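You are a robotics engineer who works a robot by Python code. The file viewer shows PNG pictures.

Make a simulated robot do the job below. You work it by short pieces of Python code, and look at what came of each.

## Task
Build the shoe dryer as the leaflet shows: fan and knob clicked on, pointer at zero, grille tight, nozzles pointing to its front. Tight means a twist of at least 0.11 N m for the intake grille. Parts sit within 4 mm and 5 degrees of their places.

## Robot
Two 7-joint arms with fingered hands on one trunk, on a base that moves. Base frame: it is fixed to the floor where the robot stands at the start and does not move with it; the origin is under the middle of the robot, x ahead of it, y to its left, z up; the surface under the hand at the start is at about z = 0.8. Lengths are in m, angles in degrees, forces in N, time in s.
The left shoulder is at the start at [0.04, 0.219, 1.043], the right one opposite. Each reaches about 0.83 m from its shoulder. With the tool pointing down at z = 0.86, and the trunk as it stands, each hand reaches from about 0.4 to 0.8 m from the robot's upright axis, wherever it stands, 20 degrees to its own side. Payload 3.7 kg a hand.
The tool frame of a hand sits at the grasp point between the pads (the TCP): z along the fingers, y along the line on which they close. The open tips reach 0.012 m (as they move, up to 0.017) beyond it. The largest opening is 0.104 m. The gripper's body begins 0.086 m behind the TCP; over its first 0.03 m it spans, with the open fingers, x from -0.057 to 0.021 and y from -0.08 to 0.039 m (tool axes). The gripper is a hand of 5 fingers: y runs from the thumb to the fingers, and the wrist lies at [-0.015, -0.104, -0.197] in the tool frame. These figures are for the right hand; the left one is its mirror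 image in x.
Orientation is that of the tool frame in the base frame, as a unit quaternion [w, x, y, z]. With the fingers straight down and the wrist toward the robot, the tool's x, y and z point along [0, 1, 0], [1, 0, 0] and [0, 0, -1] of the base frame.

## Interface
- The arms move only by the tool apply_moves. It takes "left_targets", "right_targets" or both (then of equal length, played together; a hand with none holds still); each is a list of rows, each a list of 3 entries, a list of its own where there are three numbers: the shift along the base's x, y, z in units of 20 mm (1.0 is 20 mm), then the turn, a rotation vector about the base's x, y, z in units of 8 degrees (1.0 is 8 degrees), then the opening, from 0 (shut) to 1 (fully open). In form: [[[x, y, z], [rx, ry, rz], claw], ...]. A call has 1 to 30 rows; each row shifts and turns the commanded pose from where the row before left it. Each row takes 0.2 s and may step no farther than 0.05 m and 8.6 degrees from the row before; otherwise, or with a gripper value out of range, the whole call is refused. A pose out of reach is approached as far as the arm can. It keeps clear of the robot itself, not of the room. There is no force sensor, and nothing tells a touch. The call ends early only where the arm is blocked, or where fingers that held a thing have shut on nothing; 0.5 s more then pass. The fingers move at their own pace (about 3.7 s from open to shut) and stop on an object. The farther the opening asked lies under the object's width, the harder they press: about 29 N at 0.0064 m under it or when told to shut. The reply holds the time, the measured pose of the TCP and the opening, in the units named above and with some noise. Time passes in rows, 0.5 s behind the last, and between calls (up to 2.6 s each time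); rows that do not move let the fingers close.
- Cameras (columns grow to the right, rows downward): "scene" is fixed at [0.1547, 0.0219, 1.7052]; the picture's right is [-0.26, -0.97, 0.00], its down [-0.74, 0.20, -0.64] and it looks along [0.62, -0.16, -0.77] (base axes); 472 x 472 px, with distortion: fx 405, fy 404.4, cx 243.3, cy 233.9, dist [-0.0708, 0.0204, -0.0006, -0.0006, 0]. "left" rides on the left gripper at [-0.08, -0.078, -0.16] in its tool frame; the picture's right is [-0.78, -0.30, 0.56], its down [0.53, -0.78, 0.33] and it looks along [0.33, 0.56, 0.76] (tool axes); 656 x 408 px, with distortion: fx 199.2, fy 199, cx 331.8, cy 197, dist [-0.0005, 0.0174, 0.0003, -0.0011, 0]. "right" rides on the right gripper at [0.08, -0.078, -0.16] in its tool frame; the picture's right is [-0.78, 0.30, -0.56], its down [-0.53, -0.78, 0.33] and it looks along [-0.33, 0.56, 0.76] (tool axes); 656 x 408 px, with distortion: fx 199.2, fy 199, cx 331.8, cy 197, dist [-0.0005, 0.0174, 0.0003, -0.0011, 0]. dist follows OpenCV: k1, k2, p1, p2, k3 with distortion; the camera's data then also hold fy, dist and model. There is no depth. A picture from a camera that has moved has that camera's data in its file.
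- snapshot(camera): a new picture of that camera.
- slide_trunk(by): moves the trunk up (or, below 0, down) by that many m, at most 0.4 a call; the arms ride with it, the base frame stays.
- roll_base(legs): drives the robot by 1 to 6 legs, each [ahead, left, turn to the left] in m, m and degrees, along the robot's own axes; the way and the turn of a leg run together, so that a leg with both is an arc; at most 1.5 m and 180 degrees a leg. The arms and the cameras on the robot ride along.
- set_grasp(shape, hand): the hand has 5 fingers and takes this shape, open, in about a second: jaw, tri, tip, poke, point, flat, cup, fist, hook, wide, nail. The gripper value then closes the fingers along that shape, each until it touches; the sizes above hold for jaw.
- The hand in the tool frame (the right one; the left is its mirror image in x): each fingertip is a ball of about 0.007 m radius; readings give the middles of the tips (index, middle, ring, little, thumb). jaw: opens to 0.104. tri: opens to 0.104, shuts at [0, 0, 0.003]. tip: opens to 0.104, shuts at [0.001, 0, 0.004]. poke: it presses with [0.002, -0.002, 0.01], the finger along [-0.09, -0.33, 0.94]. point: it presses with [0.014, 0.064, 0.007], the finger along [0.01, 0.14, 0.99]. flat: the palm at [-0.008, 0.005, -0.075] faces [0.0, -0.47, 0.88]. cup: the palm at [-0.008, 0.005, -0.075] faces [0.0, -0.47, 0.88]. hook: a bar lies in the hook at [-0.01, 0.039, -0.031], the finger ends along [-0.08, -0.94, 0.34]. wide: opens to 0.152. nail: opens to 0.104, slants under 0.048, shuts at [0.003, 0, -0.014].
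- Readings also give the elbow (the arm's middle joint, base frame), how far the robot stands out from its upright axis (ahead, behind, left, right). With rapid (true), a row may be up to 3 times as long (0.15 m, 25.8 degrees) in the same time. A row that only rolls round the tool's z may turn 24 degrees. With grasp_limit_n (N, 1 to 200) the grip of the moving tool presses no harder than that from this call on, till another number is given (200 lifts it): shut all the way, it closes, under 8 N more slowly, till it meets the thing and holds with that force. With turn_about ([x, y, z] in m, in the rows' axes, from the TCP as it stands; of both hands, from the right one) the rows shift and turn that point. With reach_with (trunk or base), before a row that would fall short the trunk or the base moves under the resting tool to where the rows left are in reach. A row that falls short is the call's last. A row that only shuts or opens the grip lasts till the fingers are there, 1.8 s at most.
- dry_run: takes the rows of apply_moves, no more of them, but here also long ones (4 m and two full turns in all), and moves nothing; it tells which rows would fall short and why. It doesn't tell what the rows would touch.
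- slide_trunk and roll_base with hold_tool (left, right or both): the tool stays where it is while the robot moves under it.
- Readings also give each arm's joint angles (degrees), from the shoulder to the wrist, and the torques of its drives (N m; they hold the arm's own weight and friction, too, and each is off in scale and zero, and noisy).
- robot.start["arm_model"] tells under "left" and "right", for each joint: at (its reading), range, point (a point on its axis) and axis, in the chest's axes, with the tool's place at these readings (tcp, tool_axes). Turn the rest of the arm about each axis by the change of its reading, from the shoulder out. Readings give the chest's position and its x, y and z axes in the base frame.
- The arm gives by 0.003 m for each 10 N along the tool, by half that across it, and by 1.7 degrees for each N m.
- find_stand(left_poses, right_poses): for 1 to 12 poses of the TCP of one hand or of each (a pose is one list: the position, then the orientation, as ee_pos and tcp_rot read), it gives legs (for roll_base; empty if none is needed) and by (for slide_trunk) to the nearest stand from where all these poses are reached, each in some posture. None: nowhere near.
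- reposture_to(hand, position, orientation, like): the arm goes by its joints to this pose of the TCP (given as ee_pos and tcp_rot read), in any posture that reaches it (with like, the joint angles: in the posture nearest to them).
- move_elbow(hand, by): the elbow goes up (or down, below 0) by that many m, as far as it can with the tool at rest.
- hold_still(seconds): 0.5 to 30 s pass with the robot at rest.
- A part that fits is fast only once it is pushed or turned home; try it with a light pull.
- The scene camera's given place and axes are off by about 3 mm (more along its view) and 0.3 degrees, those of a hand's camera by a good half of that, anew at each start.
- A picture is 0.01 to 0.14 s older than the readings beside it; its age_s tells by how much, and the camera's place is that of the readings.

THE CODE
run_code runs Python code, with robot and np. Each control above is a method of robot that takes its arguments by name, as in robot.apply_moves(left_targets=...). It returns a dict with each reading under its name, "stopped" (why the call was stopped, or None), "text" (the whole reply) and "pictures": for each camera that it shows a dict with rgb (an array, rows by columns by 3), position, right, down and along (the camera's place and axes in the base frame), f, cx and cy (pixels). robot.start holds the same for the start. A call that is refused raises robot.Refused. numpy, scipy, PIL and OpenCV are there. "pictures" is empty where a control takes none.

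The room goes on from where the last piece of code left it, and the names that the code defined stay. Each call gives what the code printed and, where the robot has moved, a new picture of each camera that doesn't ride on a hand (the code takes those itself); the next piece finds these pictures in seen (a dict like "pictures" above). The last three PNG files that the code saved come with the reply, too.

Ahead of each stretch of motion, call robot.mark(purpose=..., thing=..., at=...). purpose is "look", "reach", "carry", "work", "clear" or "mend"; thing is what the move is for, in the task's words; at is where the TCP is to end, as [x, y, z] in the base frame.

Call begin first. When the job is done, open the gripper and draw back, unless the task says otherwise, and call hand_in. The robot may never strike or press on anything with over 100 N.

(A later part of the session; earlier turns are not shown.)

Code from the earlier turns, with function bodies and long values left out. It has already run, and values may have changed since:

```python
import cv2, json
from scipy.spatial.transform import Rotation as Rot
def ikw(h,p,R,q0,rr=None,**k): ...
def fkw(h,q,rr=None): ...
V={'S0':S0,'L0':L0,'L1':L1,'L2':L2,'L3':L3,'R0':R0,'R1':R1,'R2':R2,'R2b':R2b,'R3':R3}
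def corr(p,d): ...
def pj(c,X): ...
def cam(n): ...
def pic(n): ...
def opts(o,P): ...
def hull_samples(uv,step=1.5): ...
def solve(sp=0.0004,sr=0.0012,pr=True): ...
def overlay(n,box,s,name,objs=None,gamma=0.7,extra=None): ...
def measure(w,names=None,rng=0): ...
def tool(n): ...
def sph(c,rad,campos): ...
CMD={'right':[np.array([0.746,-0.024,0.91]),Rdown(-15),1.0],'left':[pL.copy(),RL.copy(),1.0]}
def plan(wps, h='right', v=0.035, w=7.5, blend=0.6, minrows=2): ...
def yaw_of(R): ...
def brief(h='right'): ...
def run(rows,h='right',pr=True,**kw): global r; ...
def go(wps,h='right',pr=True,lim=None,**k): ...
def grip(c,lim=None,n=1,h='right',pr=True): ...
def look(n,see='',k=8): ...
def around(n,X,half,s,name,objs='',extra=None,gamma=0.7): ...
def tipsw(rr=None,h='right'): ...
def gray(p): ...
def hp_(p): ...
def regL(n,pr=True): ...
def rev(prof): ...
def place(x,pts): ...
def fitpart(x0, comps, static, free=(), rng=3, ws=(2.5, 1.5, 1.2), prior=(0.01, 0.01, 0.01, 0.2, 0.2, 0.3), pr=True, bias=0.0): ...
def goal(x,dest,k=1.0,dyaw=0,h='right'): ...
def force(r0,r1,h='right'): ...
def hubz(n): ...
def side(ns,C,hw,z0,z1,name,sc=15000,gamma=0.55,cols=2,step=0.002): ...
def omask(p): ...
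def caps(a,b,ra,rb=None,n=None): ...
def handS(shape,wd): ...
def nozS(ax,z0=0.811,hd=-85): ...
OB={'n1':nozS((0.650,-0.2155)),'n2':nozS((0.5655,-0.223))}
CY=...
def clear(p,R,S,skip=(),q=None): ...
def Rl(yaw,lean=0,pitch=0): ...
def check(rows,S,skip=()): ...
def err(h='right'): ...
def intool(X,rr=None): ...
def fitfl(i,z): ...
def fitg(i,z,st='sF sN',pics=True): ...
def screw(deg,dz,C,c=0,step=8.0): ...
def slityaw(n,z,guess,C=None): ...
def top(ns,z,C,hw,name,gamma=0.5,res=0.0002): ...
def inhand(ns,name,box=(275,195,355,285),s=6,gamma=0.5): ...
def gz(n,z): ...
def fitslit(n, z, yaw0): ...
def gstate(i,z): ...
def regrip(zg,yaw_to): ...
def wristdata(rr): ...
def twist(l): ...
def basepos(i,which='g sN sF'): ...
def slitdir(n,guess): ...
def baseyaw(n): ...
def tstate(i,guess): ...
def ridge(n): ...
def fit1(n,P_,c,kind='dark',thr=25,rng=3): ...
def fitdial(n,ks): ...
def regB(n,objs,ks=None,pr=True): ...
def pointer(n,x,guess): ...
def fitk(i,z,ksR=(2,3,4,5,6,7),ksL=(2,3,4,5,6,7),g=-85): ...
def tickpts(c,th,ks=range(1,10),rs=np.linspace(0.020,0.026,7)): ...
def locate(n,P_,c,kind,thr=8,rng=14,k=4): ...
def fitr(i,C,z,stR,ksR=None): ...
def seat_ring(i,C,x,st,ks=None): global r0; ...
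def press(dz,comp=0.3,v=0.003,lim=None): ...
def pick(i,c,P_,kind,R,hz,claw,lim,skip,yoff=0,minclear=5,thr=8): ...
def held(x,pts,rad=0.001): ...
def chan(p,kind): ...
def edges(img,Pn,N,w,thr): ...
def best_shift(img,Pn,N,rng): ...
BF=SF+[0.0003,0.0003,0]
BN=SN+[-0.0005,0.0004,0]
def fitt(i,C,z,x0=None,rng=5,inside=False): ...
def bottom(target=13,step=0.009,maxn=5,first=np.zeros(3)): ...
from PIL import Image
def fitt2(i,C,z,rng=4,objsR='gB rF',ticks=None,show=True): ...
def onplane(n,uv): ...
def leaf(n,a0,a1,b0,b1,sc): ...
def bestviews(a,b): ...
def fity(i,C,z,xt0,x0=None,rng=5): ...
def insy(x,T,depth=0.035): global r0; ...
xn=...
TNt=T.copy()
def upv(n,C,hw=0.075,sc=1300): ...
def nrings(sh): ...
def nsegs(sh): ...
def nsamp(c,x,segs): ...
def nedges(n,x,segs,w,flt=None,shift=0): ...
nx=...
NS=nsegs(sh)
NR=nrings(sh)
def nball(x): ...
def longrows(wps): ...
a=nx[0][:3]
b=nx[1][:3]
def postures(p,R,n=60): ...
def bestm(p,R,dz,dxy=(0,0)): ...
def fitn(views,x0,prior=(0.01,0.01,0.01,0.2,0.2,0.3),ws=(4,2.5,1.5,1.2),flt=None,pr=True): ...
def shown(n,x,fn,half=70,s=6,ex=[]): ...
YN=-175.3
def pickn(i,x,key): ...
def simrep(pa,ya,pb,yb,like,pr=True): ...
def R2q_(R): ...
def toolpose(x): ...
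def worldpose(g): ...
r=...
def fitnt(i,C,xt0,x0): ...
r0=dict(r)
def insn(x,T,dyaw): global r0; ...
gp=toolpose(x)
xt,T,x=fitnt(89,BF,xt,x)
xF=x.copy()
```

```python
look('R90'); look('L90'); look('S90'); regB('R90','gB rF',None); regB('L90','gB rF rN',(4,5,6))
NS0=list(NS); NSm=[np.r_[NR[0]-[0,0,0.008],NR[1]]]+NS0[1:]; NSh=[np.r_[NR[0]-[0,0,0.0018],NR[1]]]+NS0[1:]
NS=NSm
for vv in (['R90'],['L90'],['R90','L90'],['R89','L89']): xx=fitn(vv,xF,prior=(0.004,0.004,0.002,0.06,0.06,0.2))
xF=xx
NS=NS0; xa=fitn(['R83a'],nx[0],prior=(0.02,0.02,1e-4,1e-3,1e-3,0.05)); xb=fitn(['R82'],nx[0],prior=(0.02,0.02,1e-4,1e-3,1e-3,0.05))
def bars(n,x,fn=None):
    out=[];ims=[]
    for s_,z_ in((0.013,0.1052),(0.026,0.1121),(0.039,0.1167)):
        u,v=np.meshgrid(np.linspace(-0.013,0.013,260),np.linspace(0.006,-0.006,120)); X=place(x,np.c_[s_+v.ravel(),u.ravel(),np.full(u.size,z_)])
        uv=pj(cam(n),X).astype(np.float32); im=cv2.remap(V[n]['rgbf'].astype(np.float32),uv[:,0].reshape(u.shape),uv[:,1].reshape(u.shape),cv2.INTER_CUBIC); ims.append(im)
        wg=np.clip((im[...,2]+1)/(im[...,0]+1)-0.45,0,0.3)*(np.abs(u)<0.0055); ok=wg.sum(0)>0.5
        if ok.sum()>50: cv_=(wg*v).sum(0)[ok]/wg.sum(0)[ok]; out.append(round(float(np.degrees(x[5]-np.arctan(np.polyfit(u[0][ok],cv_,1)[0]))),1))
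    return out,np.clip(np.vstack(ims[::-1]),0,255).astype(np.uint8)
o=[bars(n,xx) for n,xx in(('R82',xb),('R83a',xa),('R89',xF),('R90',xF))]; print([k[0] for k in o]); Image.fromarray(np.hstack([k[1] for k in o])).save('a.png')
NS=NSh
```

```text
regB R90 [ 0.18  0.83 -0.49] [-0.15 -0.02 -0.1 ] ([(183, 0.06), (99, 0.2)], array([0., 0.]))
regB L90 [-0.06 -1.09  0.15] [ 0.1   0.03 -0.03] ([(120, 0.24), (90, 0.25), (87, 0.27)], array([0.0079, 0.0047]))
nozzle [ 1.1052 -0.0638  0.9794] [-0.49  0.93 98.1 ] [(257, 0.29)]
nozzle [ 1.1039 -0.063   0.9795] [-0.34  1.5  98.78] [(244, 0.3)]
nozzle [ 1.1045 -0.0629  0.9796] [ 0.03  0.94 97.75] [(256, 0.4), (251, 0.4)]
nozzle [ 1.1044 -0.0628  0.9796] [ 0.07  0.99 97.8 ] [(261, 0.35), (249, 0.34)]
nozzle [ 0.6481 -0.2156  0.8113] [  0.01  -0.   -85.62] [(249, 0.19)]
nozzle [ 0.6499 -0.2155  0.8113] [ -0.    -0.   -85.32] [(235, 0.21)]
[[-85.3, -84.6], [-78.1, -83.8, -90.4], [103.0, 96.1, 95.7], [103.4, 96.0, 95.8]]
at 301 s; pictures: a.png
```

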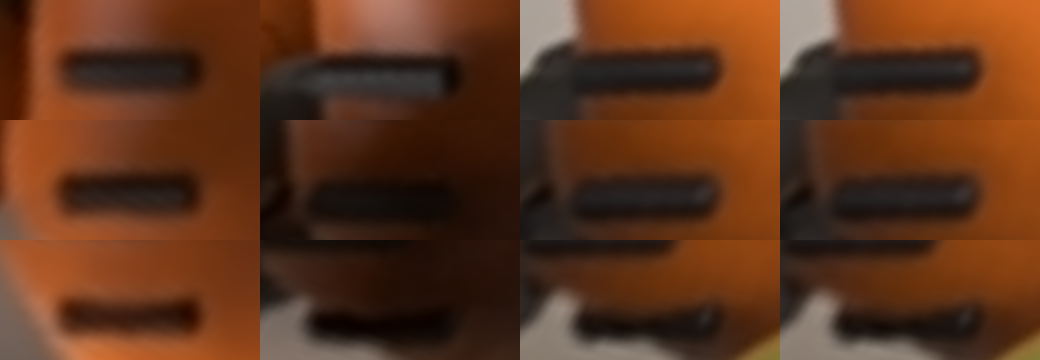

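```python
OB['NF']=nball(xF); CY.pop('YF'); CY['peg3']=(a[0],a[1],0.017,0.846)
p0=CMD['right'][0]
wps=[(p0+[-0.001,0,0.088],None,0.6,0.022),([1.0,-0.09,1.10],Rl(-20),0.6,0.04),([0.76,-0.17,1.01],Rl(-95),0.6,0.04),(b+[0.012,0.003,0.158],Rl(YN),0.6,0.04),(b+[0,0,0.122],Rl(YN),0.6,0.014)]
rows=plan(wps,w=8.3); m=check(rows,handS('tri',0.062)); check(rows[7:],handS('tri',0.062),('n2',)); print(len(rows))
w_=[(w[0],CMD['right'][1] if w[1] is None else w[1]) for w in wps]+[(b+[0,0,0.0535],YN),(b+[0,0,0.11],YN),([0.70,-0.17,1.0],-100),([0.88,-0.095,1.11],-10),([0.951,-0.076,1.085],2),([0.951,-0.076,1.028],2)]
print(robot.dry_run(right_targets=longrows(w_))['text'].split('\n')[0]); print(robot.dry_run(right_targets=rows[:30])['text'].split('\n')[0])
q=np.array(r['right_joint angles']); p,R=CMD['right'][:2]
for k,(s_,t_,c_) in enumerate(rows):
    p=p+np.array(s_)*0.02; R=Rot.from_rotvec(np.array(t_)*8,degrees=True).as_matrix()@R; q,e=ikw('right',p,R,q,it=15)
    if k%2==0: print(k,p.round(3),round(yaw_of(R)),q.round(),round(e,4),clear(p,R,handS('tri',0.062),(),q))
```

```text
clearance ('NF', 5) end ('n2', 23) rows 31 q [  78.   88.  -92.   90.   67. -106.  143.] 0.0
clearance ('NF', -19) end ('peg3', 12) rows 24 q [  46.   77.  -65.   92.   57. -101.  142.] 0.0
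31
every row is in reach
every row is in reach
0 [ 1.108 -0.062  1.036] 2 [ 79.  34. -63.  68.  77. -69.  -7.] 0.0 ('NF', 5)
2 [ 1.107 -0.062  1.076] 2 [ 83.  33. -62.  67.  78. -73.  -7.] 0.0 ('NF', 11)
4 [ 1.102 -0.063  1.115] 1 [ 87.  33. -61.  67.  79. -77.  -6.] 0.0 ('NF', 30)
6 [ 1.035 -0.081  1.107] -13 [ 84.  46. -61.  86.  74. -78.  14.] 0.0 ('NF', 35)
8 [ 0.973 -0.099  1.09 ] -28 [ 80.  57. -62.  99.  68. -79.  32.] 0.0 ('YN', 58)
10 [ 0.922 -0.116  1.071] -45 [ 78.  65. -63. 108.  61. -83.  49.] 0.0 ('YN', 55)
12 [ 0.87  -0.133  1.051] -61 [ 75.  72. -64. 114.  56. -87.  64.] 0.0 ('YN', 83)
14 [ 0.819 -0.15   1.032] -77 [ 72.  77. -65. 117.  53. -91.  78.] 0.0 ('TN', 120)
16 [ 0.768 -0.167  1.013] -93 [ 69.  82. -67. 118.  52. -95.  90.] 0.0 ('YN', 156)
18 [ 0.728 -0.179  1.003] -109 [  68.   84.  -67.  116.   52. -101.  102.] 0.0 ('n2', 145)
20 [ 0.692 -0.189  0.995] -125 [  67.   85.  -68.  113.   54. -106.  113.] 0.0 ('n2', 105)
22 [ 0.655 -0.199  0.987] -141 [  66.   86.  -69.  108.   57. -110.  123.] 0.0 ('n2', 73)
24 [ 0.619 -0.209  0.978] -157 [  67.   87.  -71.  101.   61. -112.  132.] 0.0002 ('n2', 49)
26 [ 0.583 -0.219  0.97 ] -173 [  83.   88.  -90.   93.   67. -112.  141.] 0.0028 ('n2', 42)
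28 [ 0.57  -0.222  0.947] -175 [  80.   88.  -91.   91.   67. -109.  142.] 0.0 ('n2', 29)
30 [ 0.565 -0.223  0.933] -175 [  78.   88.  -92.   90.   67. -106.  143.] 0.0 ('n2', 23)
at 301 s; pictures: scene
```

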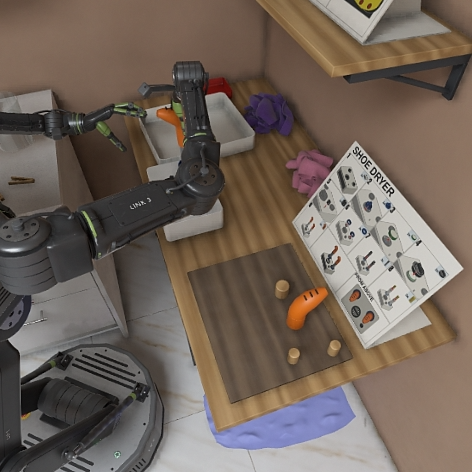

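```python
wps=[(p0+[-0.001,0,0.088],None,0.6,0.024),([1.0,-0.09,1.10],Rl(-20),0.6,0.04),([0.76,-0.17,1.0],Rl(-95),0.6,0.04),(b+[0.008,0.002,0.148],Rl(YN),0.6,0.04),(b+[0,0,0.122],Rl(YN),0.6,0.014)]
rows=plan(wps,w=8.3); m=check(rows,handS('tri',0.062)); ok=robot.dry_run(right_targets=rows[:30])['text'].startswith('every')
if ok and m>=4:
    robot.mark(purpose='reach',thing='second nozzle',at=[float(b[0]),float(b[1]),0.865])
    run(rows); look('R91'); NS=NS0; x=fitn(['R91'],nx[1],prior=(0.02,0.02,1e-4,1e-3,1e-3,0.05)); shown('R91',x,'a.png',80,5); print(intool(place(x,np.array([[0,0,0.055]]))))
    look('L91'); look('S91'); regB('L91','gB rF rN',(4,5,6)); NS=NSm; xx=fitn(['L91'],xF,prior=(0.004,0.001,0.002,0.01,0.06,0.2)); NS=NS0; shown('L91',xx,'c.png',60,6)
```

```text
clearance ('NF', 5) end ('n2', 23) rows 29 q [  59.   88.  -72.   90.   67. -107.  142.] 0.0
t=307.3 stop=None pos=[ 0.5661 -0.2237  0.9338] err_mm=[ 1.  -0.3  0.5] yaw=-175.1 rerr=[ 0.   -0.    0.24] w=0.0616
  q=[52.9, 87.7, -65.1, 90.6, 66.4, -107.6, 142.3] tau=[6.3, 6.5, 7.25, 0.2, -0.72, -0.67, -0.21] elb=[0.4346, -0.0281, 1.195] cz=1.2071
  tips=[[0.0088, 0.038, 0.0038], [-0.0099, 0.0393, 0.0037], [-0.0246, -0.0073, -0.0558], [-0.0351, -0.0081, -0.0621], [-0.0003, -0.0391, 0.0032]]
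nozzle [ 0.5641 -0.2244  0.8112] [ -0.01  -0.   -84.65] [(248, 0.19)]
a.png R91 box (208, 159, 368, 319) 5
[[0.0005 0.0021 0.0676]]
regB L91 [ 0.25 -0.28 -0.57] [-0.1   0.14  0.02] ([(122, 0.23), (90, 0.3), (88, 0.3)], array([0.014 , 0.0028]))
nozzle [ 1.1041 -0.0635  0.9791] [ 0.14  0.36 97.28] [(238, 0.19)]
c.png L91 box (324, 101, 444, 221) 6
at 307 s; pictures: scene, a.png, c.png
```

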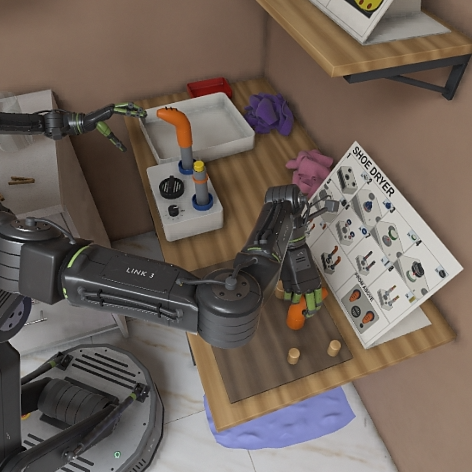

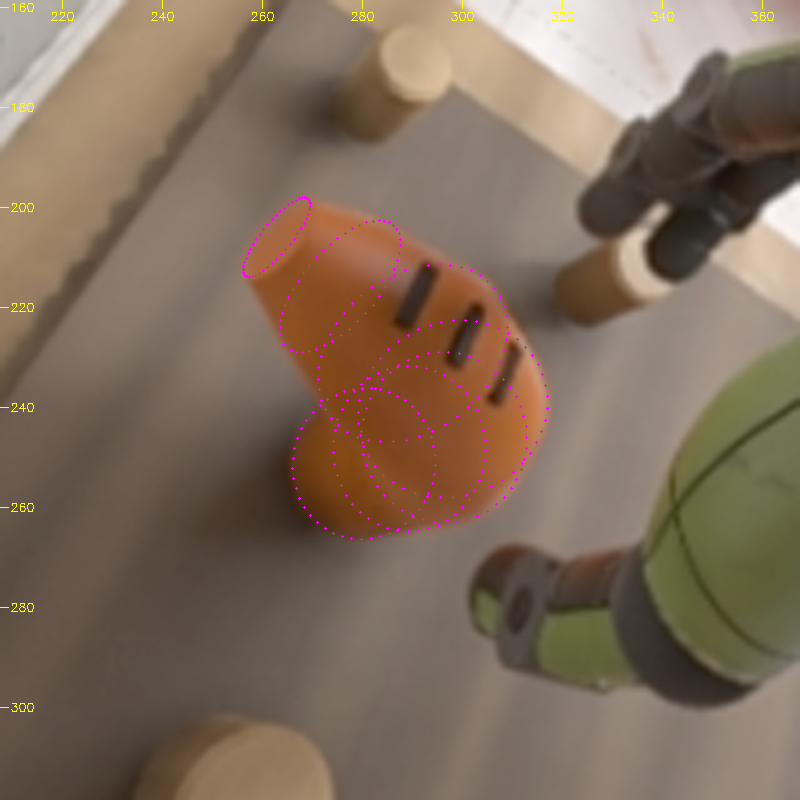

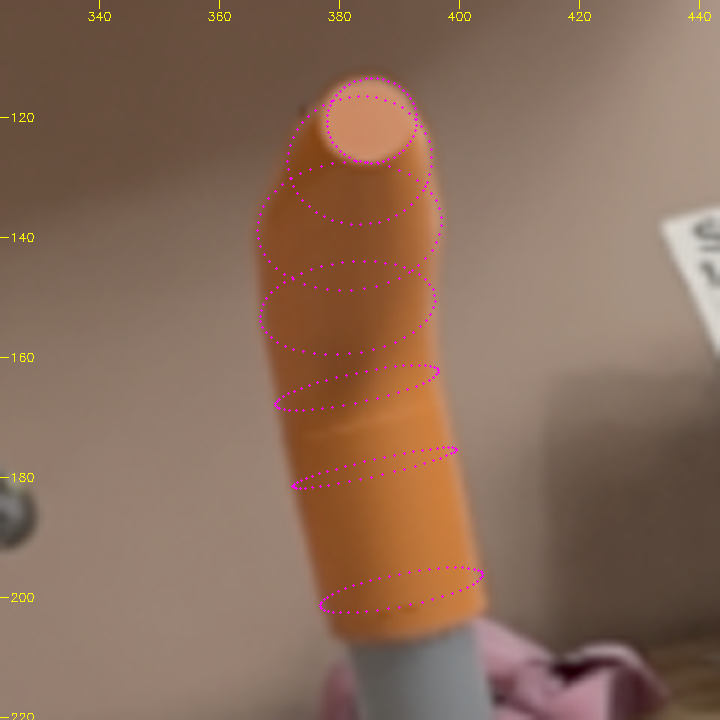

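```python
x=pickn(92,x,'n2')
```

```text
clearance ('n2', 5) end ('n2', 5) rows 8 q [ 47.  84. -69.  85.  65. -98. 145.] 0.0
t=309.2 stop=None pos=[ 0.5609 -0.2236  0.8666] err_mm=[-1.1  0.8  1.9] yaw=-175.1 rerr=[0.   0.   0.24] w=0.0616
  q=[53.8, 84.1, -76.9, 85.9, 66.3, -97.1, 145.5] tau=[6.42, 6.15, 6.9, 0.03, -0.71, -0.63, -0.19] elb=[0.4484, -0.0366, 1.1823] cz=1.2075
  tips=[[0.0088, 0.038, 0.0038], [-0.0099, 0.0393, 0.0037], [-0.0246, -0.0073, -0.0558], [-0.0351, -0.0081, -0.0621], [-0.0003, -0.0391, 0.0032]]
nozzle [ 0.5644 -0.223   0.8112] [ -0.     0.   -85.47] [(240, 0.17)]
a.png R92a box (236, 151, 396, 311) 5
[-0.0003 -0.0035  0.0054]
t=311.3 stop=None pos=[ 0.5613 -0.2238  0.8664] err_mm=[-0.7  0.6  1.7] yaw=-175.1 rerr=[0.16 0.01 0.24] w=0.0325
  q=[53.7, 84.0, -76.8, 85.8, 66.3, -97.1, 145.5] tau=[6.69, 6.86, 6.64, 0.35, -0.55, -0.66, -0.18] elb=[0.4484, -0.0366, 1.1823] cz=1.2075
  tips=[[0.0094, 0.0193, 0.0044], [-0.0087, 0.0196, 0.0042], [-0.0241, -0.0068, -0.06], [-0.0362, -0.0076, -0.0645], [-0.0001, -0.0302, 0.0033]]
nozzle [ 0.5649 -0.2225  0.8121] [  0.08   0.14 -83.24] [(203, 0.22)]
b.png R92b box (236, 152, 396, 312) 5
[[-0.0008 -0.0037  0.0543]
 [-0.0009 -0.0039  0.0043]]
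at 311 s; pictures: scene, a.png, b.png
```

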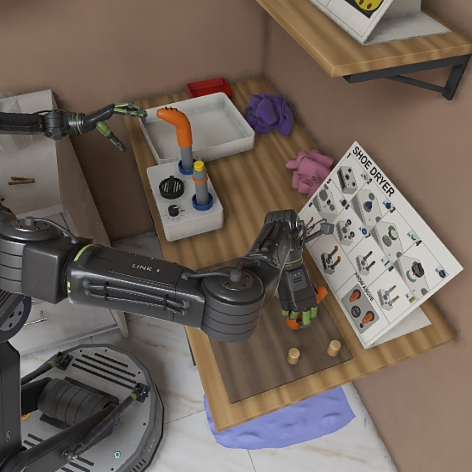

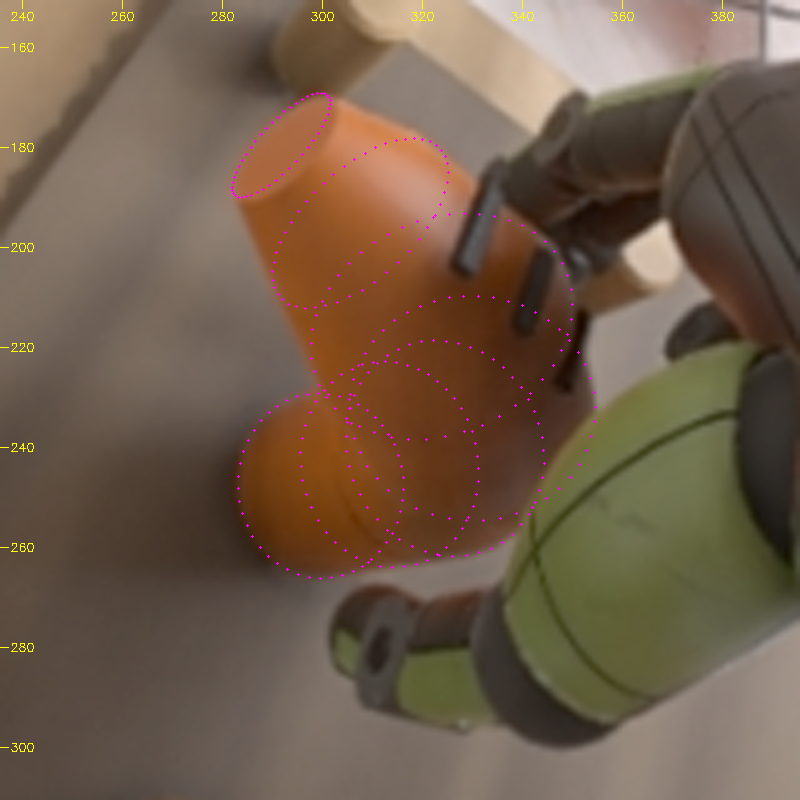

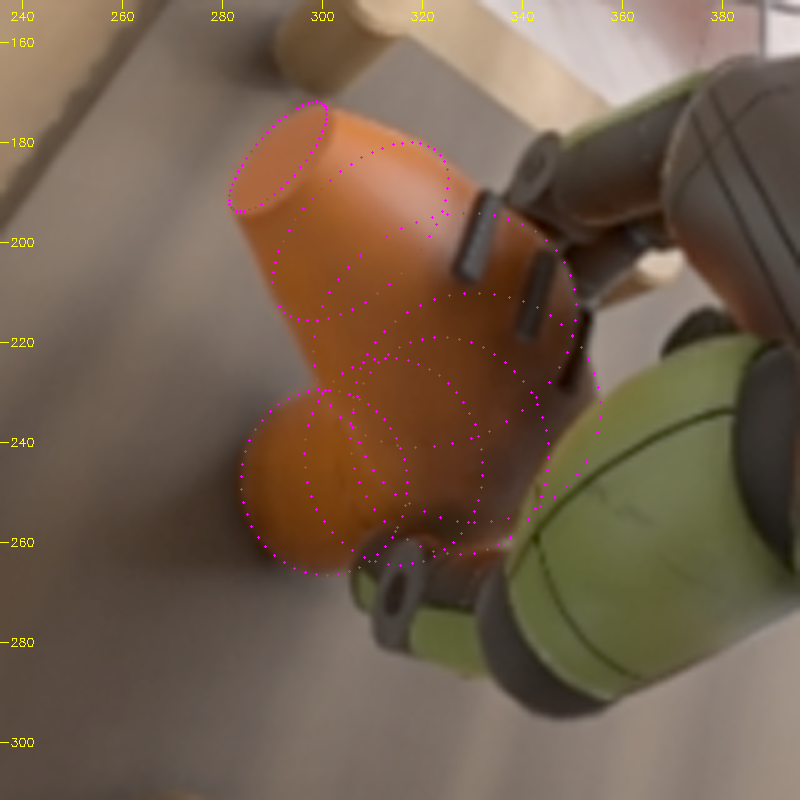

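```python
OB.pop('n2'); CY['peg4']=(b[0],b[1],0.017,0.846); NS=NSh
nb=nball(x); S=np.r_[handS('tri',0.036),np.c_[intool(nb[1:,:3]),nb[1:,3]],held(x,NR[0])]; gp=toolpose(x)
pg,Rg=goal(np.r_[x[:3]-err(),0,0],np.r_[TNt[:2],1.031],dyaw=176.5); pg=pg-np.array([0.0005,-0.0005,0.0005])
p0=CMD['right'][0]
wps=[(p0+[0.0005,0,0.052],None,0,0.011),([0.70,-0.17,1.0],Rl(-100),0,0.035),([0.87,-0.095,1.108],Rl(-14),0,0.04),(pg+[-0.015,-0.002,0.02],Rg,0,0.035),(pg,Rg,0,0.014)]
rows=plan(wps,w=8.4); m=check(rows,S,('peg4',)); check(rows,S,('peg4','YN','TN')); t_=robot.dry_run(right_targets=rows[:30])['text']; print(t_[:100],pg)
if t_.startswith('every') and m>=4:
    robot.mark(purpose='carry',thing='second nozzle onto the near tube',at=[0.952,-0.077,1.032])
    run(rows); xn,T,x=fitnt(93,BN,xn,worldpose(gp))
```

```text
clearance ('YN', 11) end ('YN', 11) rows 30 q [ 77.  61. -58.  97.  87. -74.  -2.] 0.0
clearance ('peg3', 38) end ('NF', 98) rows 30 q [ 77.  61. -58.  97.  87. -74.  -2.] 0.0
every row is in reach
right fingertips at the last pose, as now bent (base frame): [[0.97, -0.066, 1 [ 0.9517 -0.0767  1.0848]
t=317.7 stop=None pos=[ 0.9514 -0.0768  1.0842] err_mm=[-0.3 -0.1 -0.6] yaw=1.1 rerr=[ 0.08  0.08 -0.07] w=0.0308
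  q=[76.6, 61.3, -57.6, 97.8, 87.0, -74.1, -1.6] tau=[12.62, 1.45, 8.59, 1.58, -0.07, 0.87, -0.14] elb=[0.5712, -0.0682, 1.1809] cz=1.2087
  tips=[[0.0094, 0.0193, 0.0044], [-0.01, 0.0199, 0.0036], [-0.025, -0.0039, -0.0665], [-0.0368, -0.0053, -0.0718], [-0.0001, -0.0302, 0.0033]]
regB R93 [ 0.37  0.47 -0.13] [-0.14  0.09  0.02] ([(127, 0.11), (97, 0.21)], array([0., 0.]))
regB L93 [ 0.26 -0.26 -0.56] [-0.1   0.15  0.02] ([(122, 0.19), (89, 0.29), (88, 0.36)], array([0.0137, 0.0023]))
part [ 0.95   -0.078   0.8352] tilt [-0.15 -0.49] [(42, 0.19), (52, 0.21), (136, 0.27)]
nozzle [ 0.9472 -0.0806  1.0308] [-1.44 -0.12 93.15] [(186, 0.29), (238, 0.28)]
tube top [ 0.9485 -0.0775  1.0042] offset mm [-1.31 -3.06 26.58]
b.png R93 box (250, 186, 380, 296) 8
c.png L93 box (433, 63, 543, 193) 7
at 318 s; pictures: scene, b.png, c.png
```

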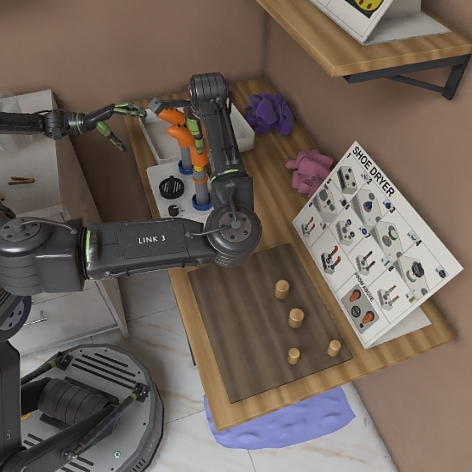

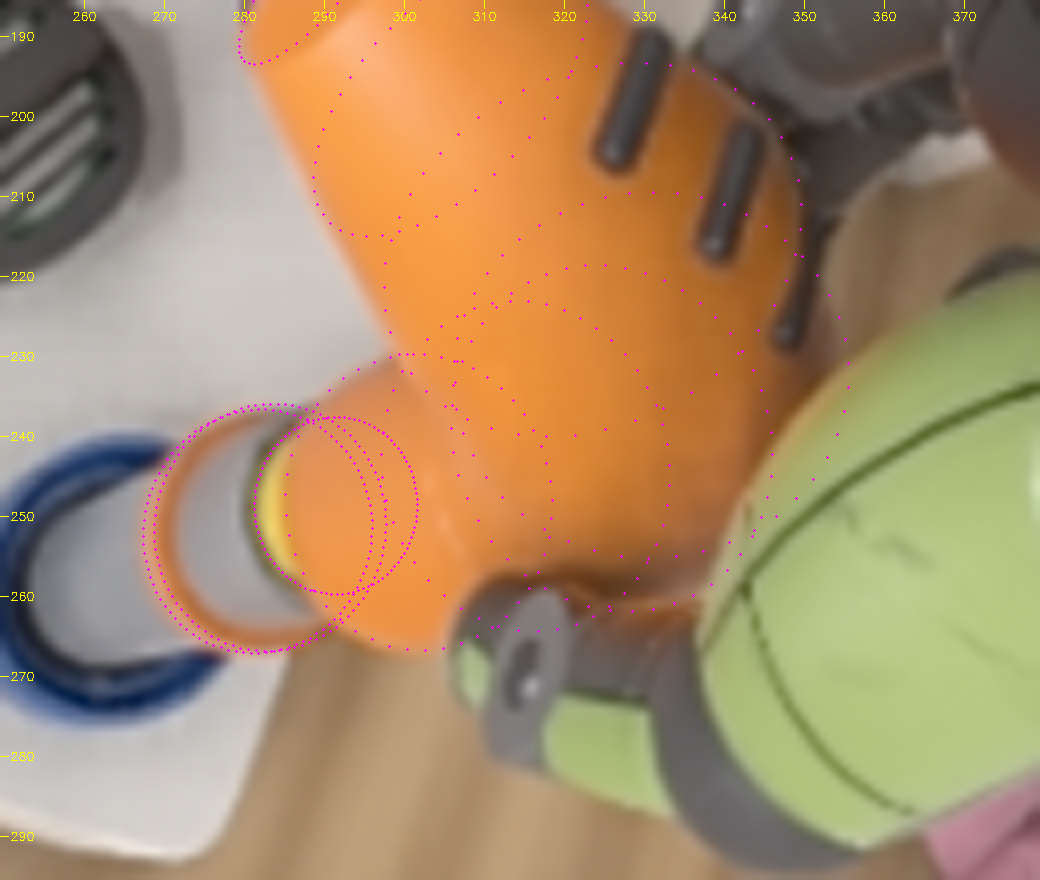

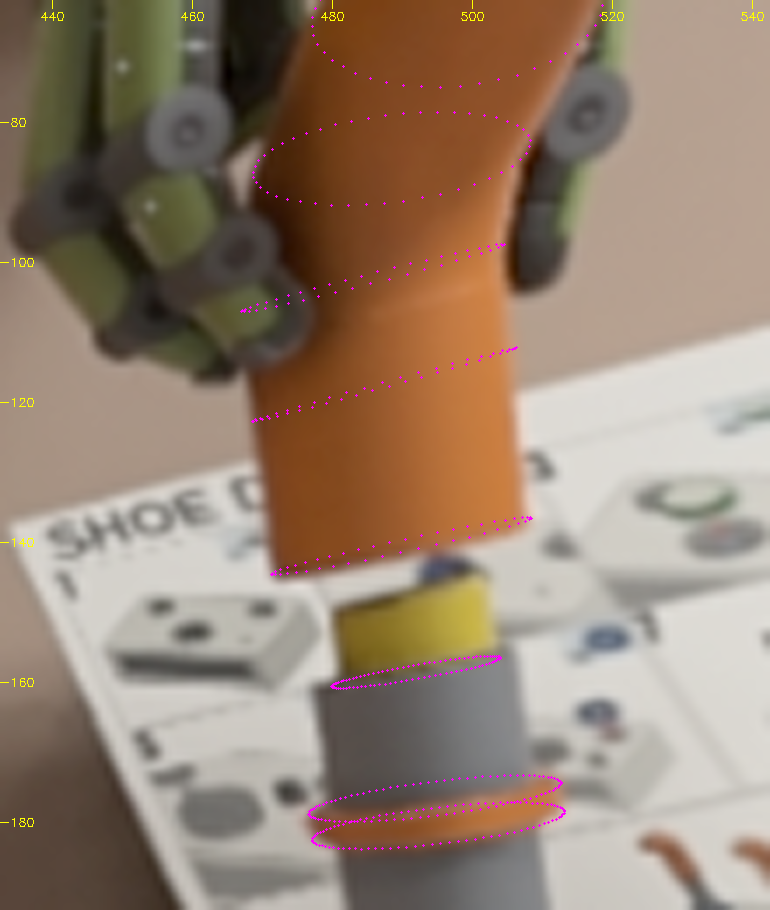

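```python
r0=dict(r)
p1,R1=goal(x,T+[-0.0002,-0.0002,0.0205],k=0.9,dyaw=0.5); p2=p1+[0,0,-0.0155]
go([(p1,R1,0,0.005),(p2,R1,0,0.005)]); print(force(r0,r))
xn,T,x=fitnt(94,BN,xn,np.r_[T+[0,0,0.005],0,0,np.radians(93.7)])
```

```text
t=319.4 stop=None pos=[ 0.9539 -0.0735  1.0638] err_mm=[1.  1.5 0.5] yaw=1.5 rerr=[-0.08 -0.02 -0.24] w=0.0308
  q=[73.9, 61.4, -57.9, 97.7, 87.2, -71.7, -2.4] tau=[12.67, 1.38, 8.7, 1.23, 0.06, 0.77, -0.21] elb=[0.5713, -0.0678, 1.1722] cz=1.2087
  tips=[[0.0067, 0.0193, 0.0037], [-0.01, 0.0199, 0.0036], [-0.025, -0.0039, -0.0665], [-0.0368, -0.0053, -0.0718], [-0.0001, -0.0302, 0.0033]]
[-0.7  0.2  0.3]
regB R94 [0.31 0.69 0.11] [-0.18  0.1  -0.  ] ([(133, 0.1), (94, 0.11)], array([0., 0.]))
regB L94 [ 0.23 -0.26 -0.61] [-0.11  0.14  0.02] ([(121, 0.22), (89, 0.29), (88, 0.3)], array([0.0159, 0.0017]))
part [ 0.9505 -0.0782  0.8352] tilt [-0.2  -0.81] [(45, 0.15), (52, 0.2), (134, 0.3)]
nozzle [ 0.9488 -0.0766  1.0103] [-0.33  0.23 93.26] [(222, 0.19), (234, 0.3)]
tube top [ 0.9481 -0.0776  1.0042] offset mm [0.65 0.92 6.14]
b.png R94 box (262, 186, 392, 296) 8
c.png L94 box (433, 63, 543, 193) 7
at 319 s; pictures: scene, b.png, c.png
```

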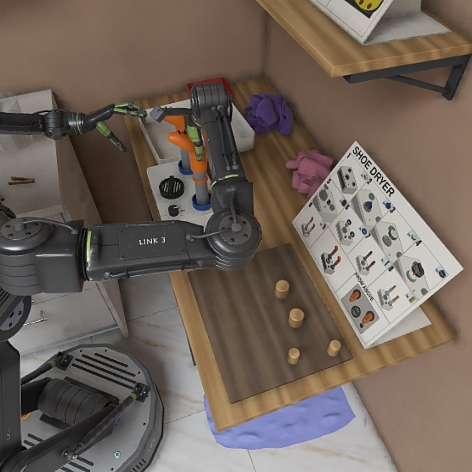

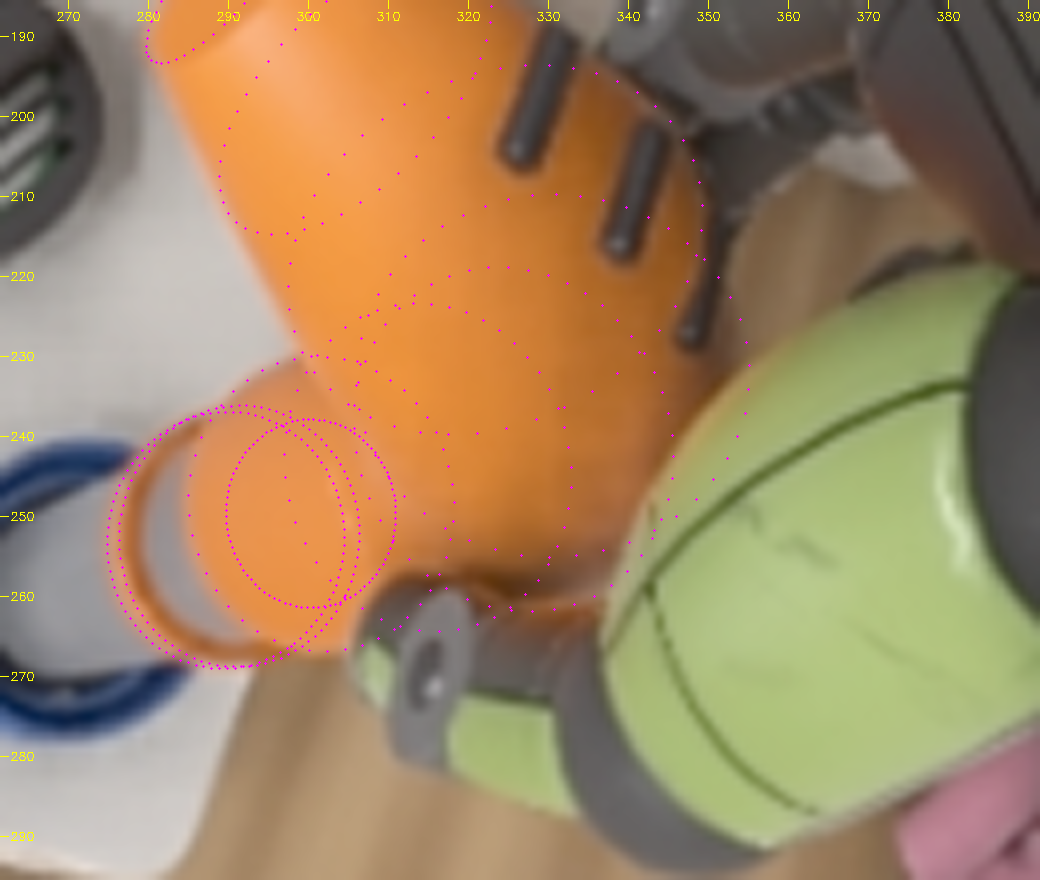

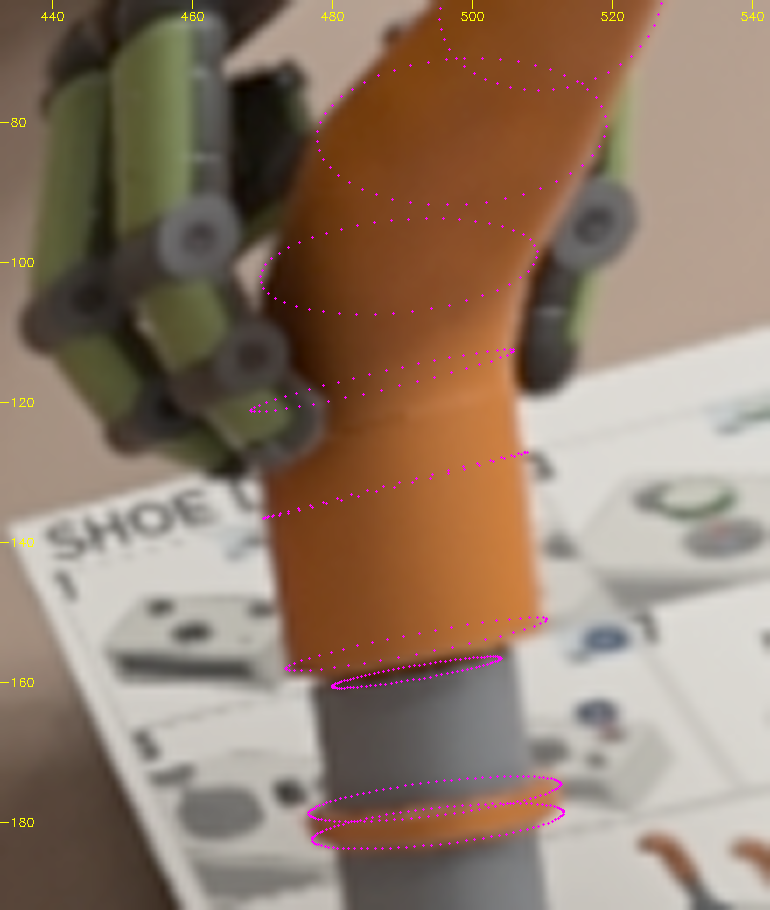

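```python
gp=toolpose(x)
ok=insn(x,T,0.0); NS=NSm
xn,T,x=fitnt(95,BN,np.r_[0.949,-0.0776,0.8352,0,0],worldpose(gp))
side(['L94','L95'],np.r_[T[:2],0]+[0.008,0.014,0],0.035,0.96,1.02,'a.png',sc=11000,gamma=0.7,step=0.005)
```

```text
t=320.7 stop=None pos=[ 0.9526 -0.0756  1.0536] err_mm=[0.4 0.2 2. ] yaw=1.6 rerr=[ 0.21  0.12 -0.08] w=0.0309
  q=[72.2, 61.8, -58.0, 97.6, 87.3, -70.1, -3.1] tau=[12.9, 1.81, 8.74, 1.24, 0.01, 0.73, -0.17] elb=[0.5648, -0.0662, 1.1665] cz=1.2087
  tips=[[0.0067, 0.0193, 0.0037], [-0.01, 0.0199, 0.0036], [-0.025, -0.0039, -0.0665], [-0.0368, -0.0053, -0.0718], [-0.0008, -0.03, 0.0028]]
[-0.5 -0.2  0.4]
t=322.3 stop=None pos=[ 0.9529 -0.0752  1.0306] err_mm=[0.7 0.6 3. ] yaw=1.6 rerr=[ 0.13 -0.12 -0.08] w=0.0314
  q=[69.5, 62.3, -58.4, 98.0, 86.2, -67.2, -3.6] tau=[8.67, 2.08, 5.2, 1.31, -0.28, -0.01, -0.19] elb=[0.5626, -0.0672, 1.1598] cz=1.2073
  tips=[[0.0087, 0.0191, 0.0045], [-0.01, 0.0199, 0.0036], [-0.025, -0.0039, -0.0665], [-0.0368, -0.0053, -0.0718], [0.0001, -0.0283, 0.0024]]
[ 0.1 -0.2 -8.2]
regB R95 [ 0.52  0.34 -0.49] [-0.1   0.1   0.05] ([(141, 0.19), (99, 0.2)], array([0., 0.]))
regB L95 [ 0.22 -0.3  -0.69] [-0.1   0.15  0.04] ([(121, 0.23), (90, 0.29), (89, 0.31)], array([0.0225, 0.0073]))
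part [ 0.9493 -0.0777  0.8352] tilt [-0.02 -0.3 ] [(50, 0.23), (47, 0.17), (99, 0.23)]
nozzle [ 0.9485 -0.0778  0.9792] [-0.57 -0.08 94.81] [(235, 0.21), (222, 0.36)]
tube top [ 0.9484 -0.0776  1.0042] offset mm [  0.04  -0.12 -24.96]
b.png R95 box (282, 177, 412, 287) 8
c.png L95 box (432, 63, 542, 193) 7
at 322 s; pictures: scene, b.png, c.png, a.png
```

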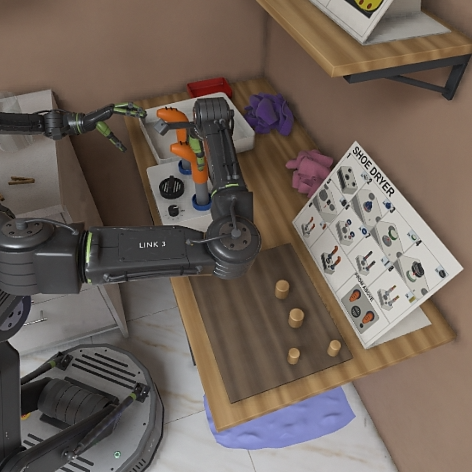

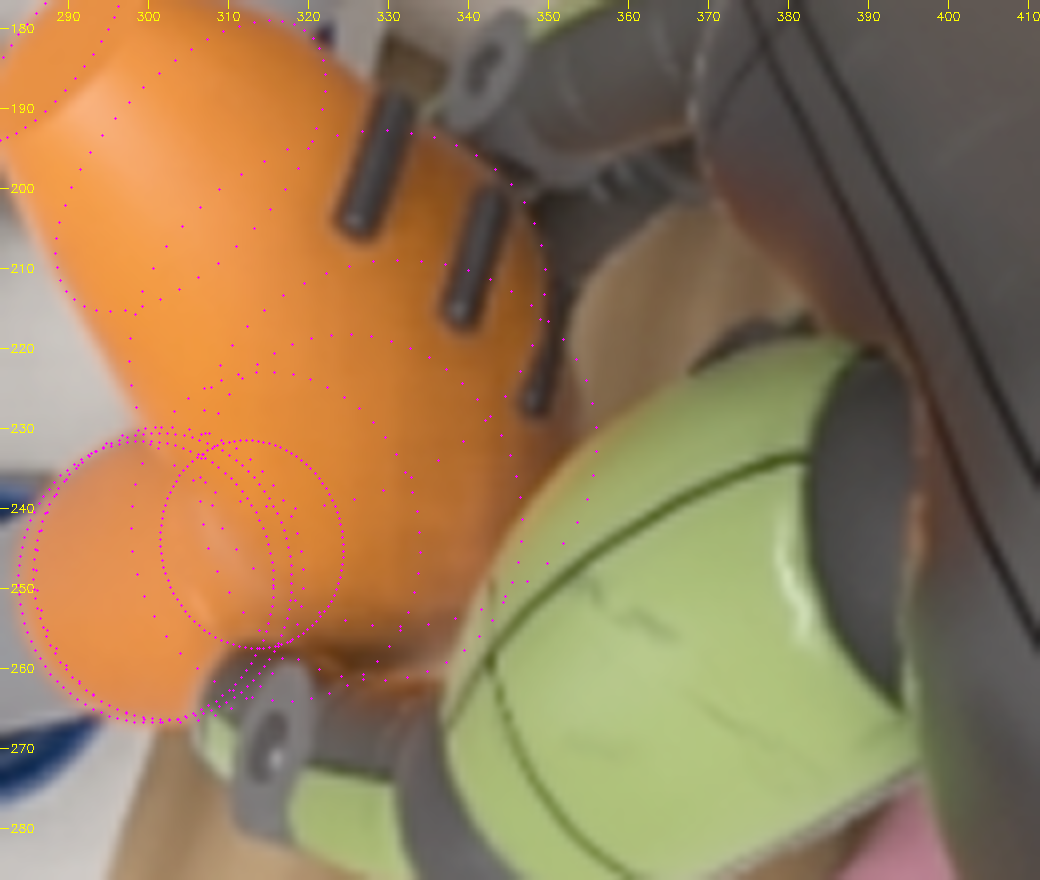

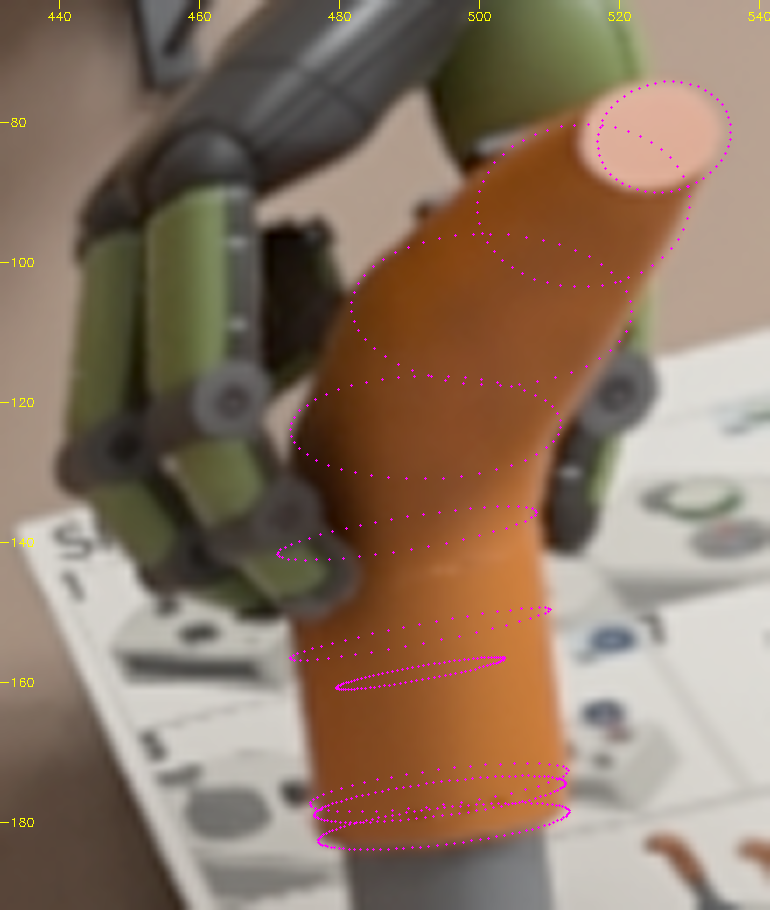

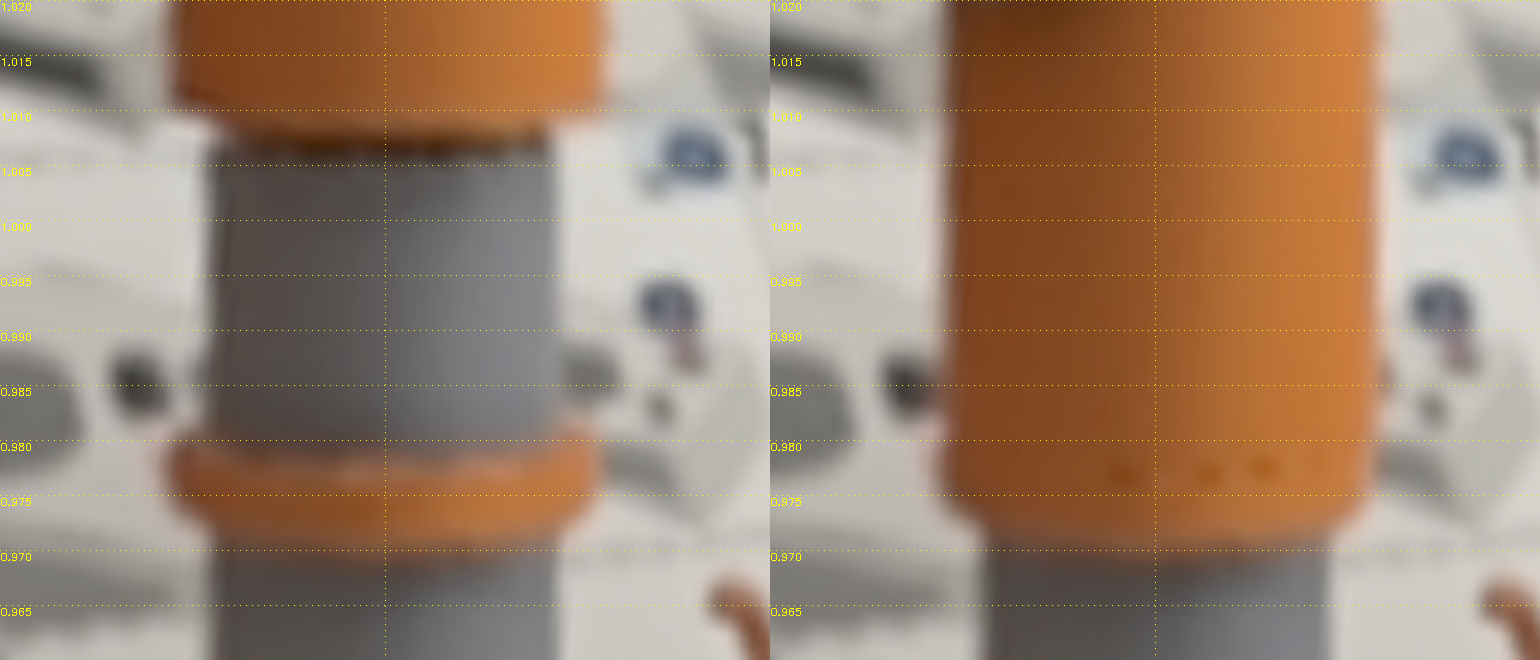

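```python
robot.mark(purpose='clear',thing='second nozzle',at=[0.82,-0.06,1.14])
run([[[-0.03,-0.03,0.16],[0,0,0],0.62],[[0,0,0],[0,0,0],0.62]])
xn,T,x=fitnt(96,BN,xn,x); xN=x.copy()
```

```text
t=323.2 stop=None pos=[ 0.9509 -0.076   1.0318] err_mm=[-0.7  0.4  1. ] yaw=1.5 rerr=[ 0.29  0.05 -0.24] w=0.062
  q=[69.4, 62.5, -58.4, 98.1, 86.3, -67.3, -3.8] tau=[12.38, 2.77, 8.93, 2.12, 0.15, 0.75, -0.13] elb=[0.5605, -0.0637, 1.1608] cz=1.2068
  tips=[[0.0084, 0.0371, 0.0042], [-0.0078, 0.0375, 0.0038], [-0.0255, -0.0061, -0.062], [-0.0371, -0.007, -0.0674], [-0.0006, -0.0421, 0.0031]]
regB R96 [-0.04  0.43 -0.48] [-0.12 -0.02  0.03] ([(140, 0.11), (98, 0.2)], array([0., 0.]))
regB L96 [ 0.22 -0.3  -0.67] [-0.1   0.15  0.03] ([(122, 0.22), (89, 0.29), (87, 0.3)], array([0.0201, 0.0045]))
part [ 0.9499 -0.078   0.8354] tilt [-0.11 -0.5 ] [(49, 0.11), (47, 0.12), (100, 0.15)]
nozzle [ 0.9488 -0.078   0.9794] [-0.49 -0.14 94.38] [(276, 0.24), (247, 0.32)]
tube top [ 0.9484 -0.0777  1.0044] offset mm [  0.31  -0.27 -25.01]
b.png R96 box (282, 175, 412, 285) 8
c.png L96 box (432, 63, 542, 193) 7
at 323 s; pictures: scene, b.png, c.png
```

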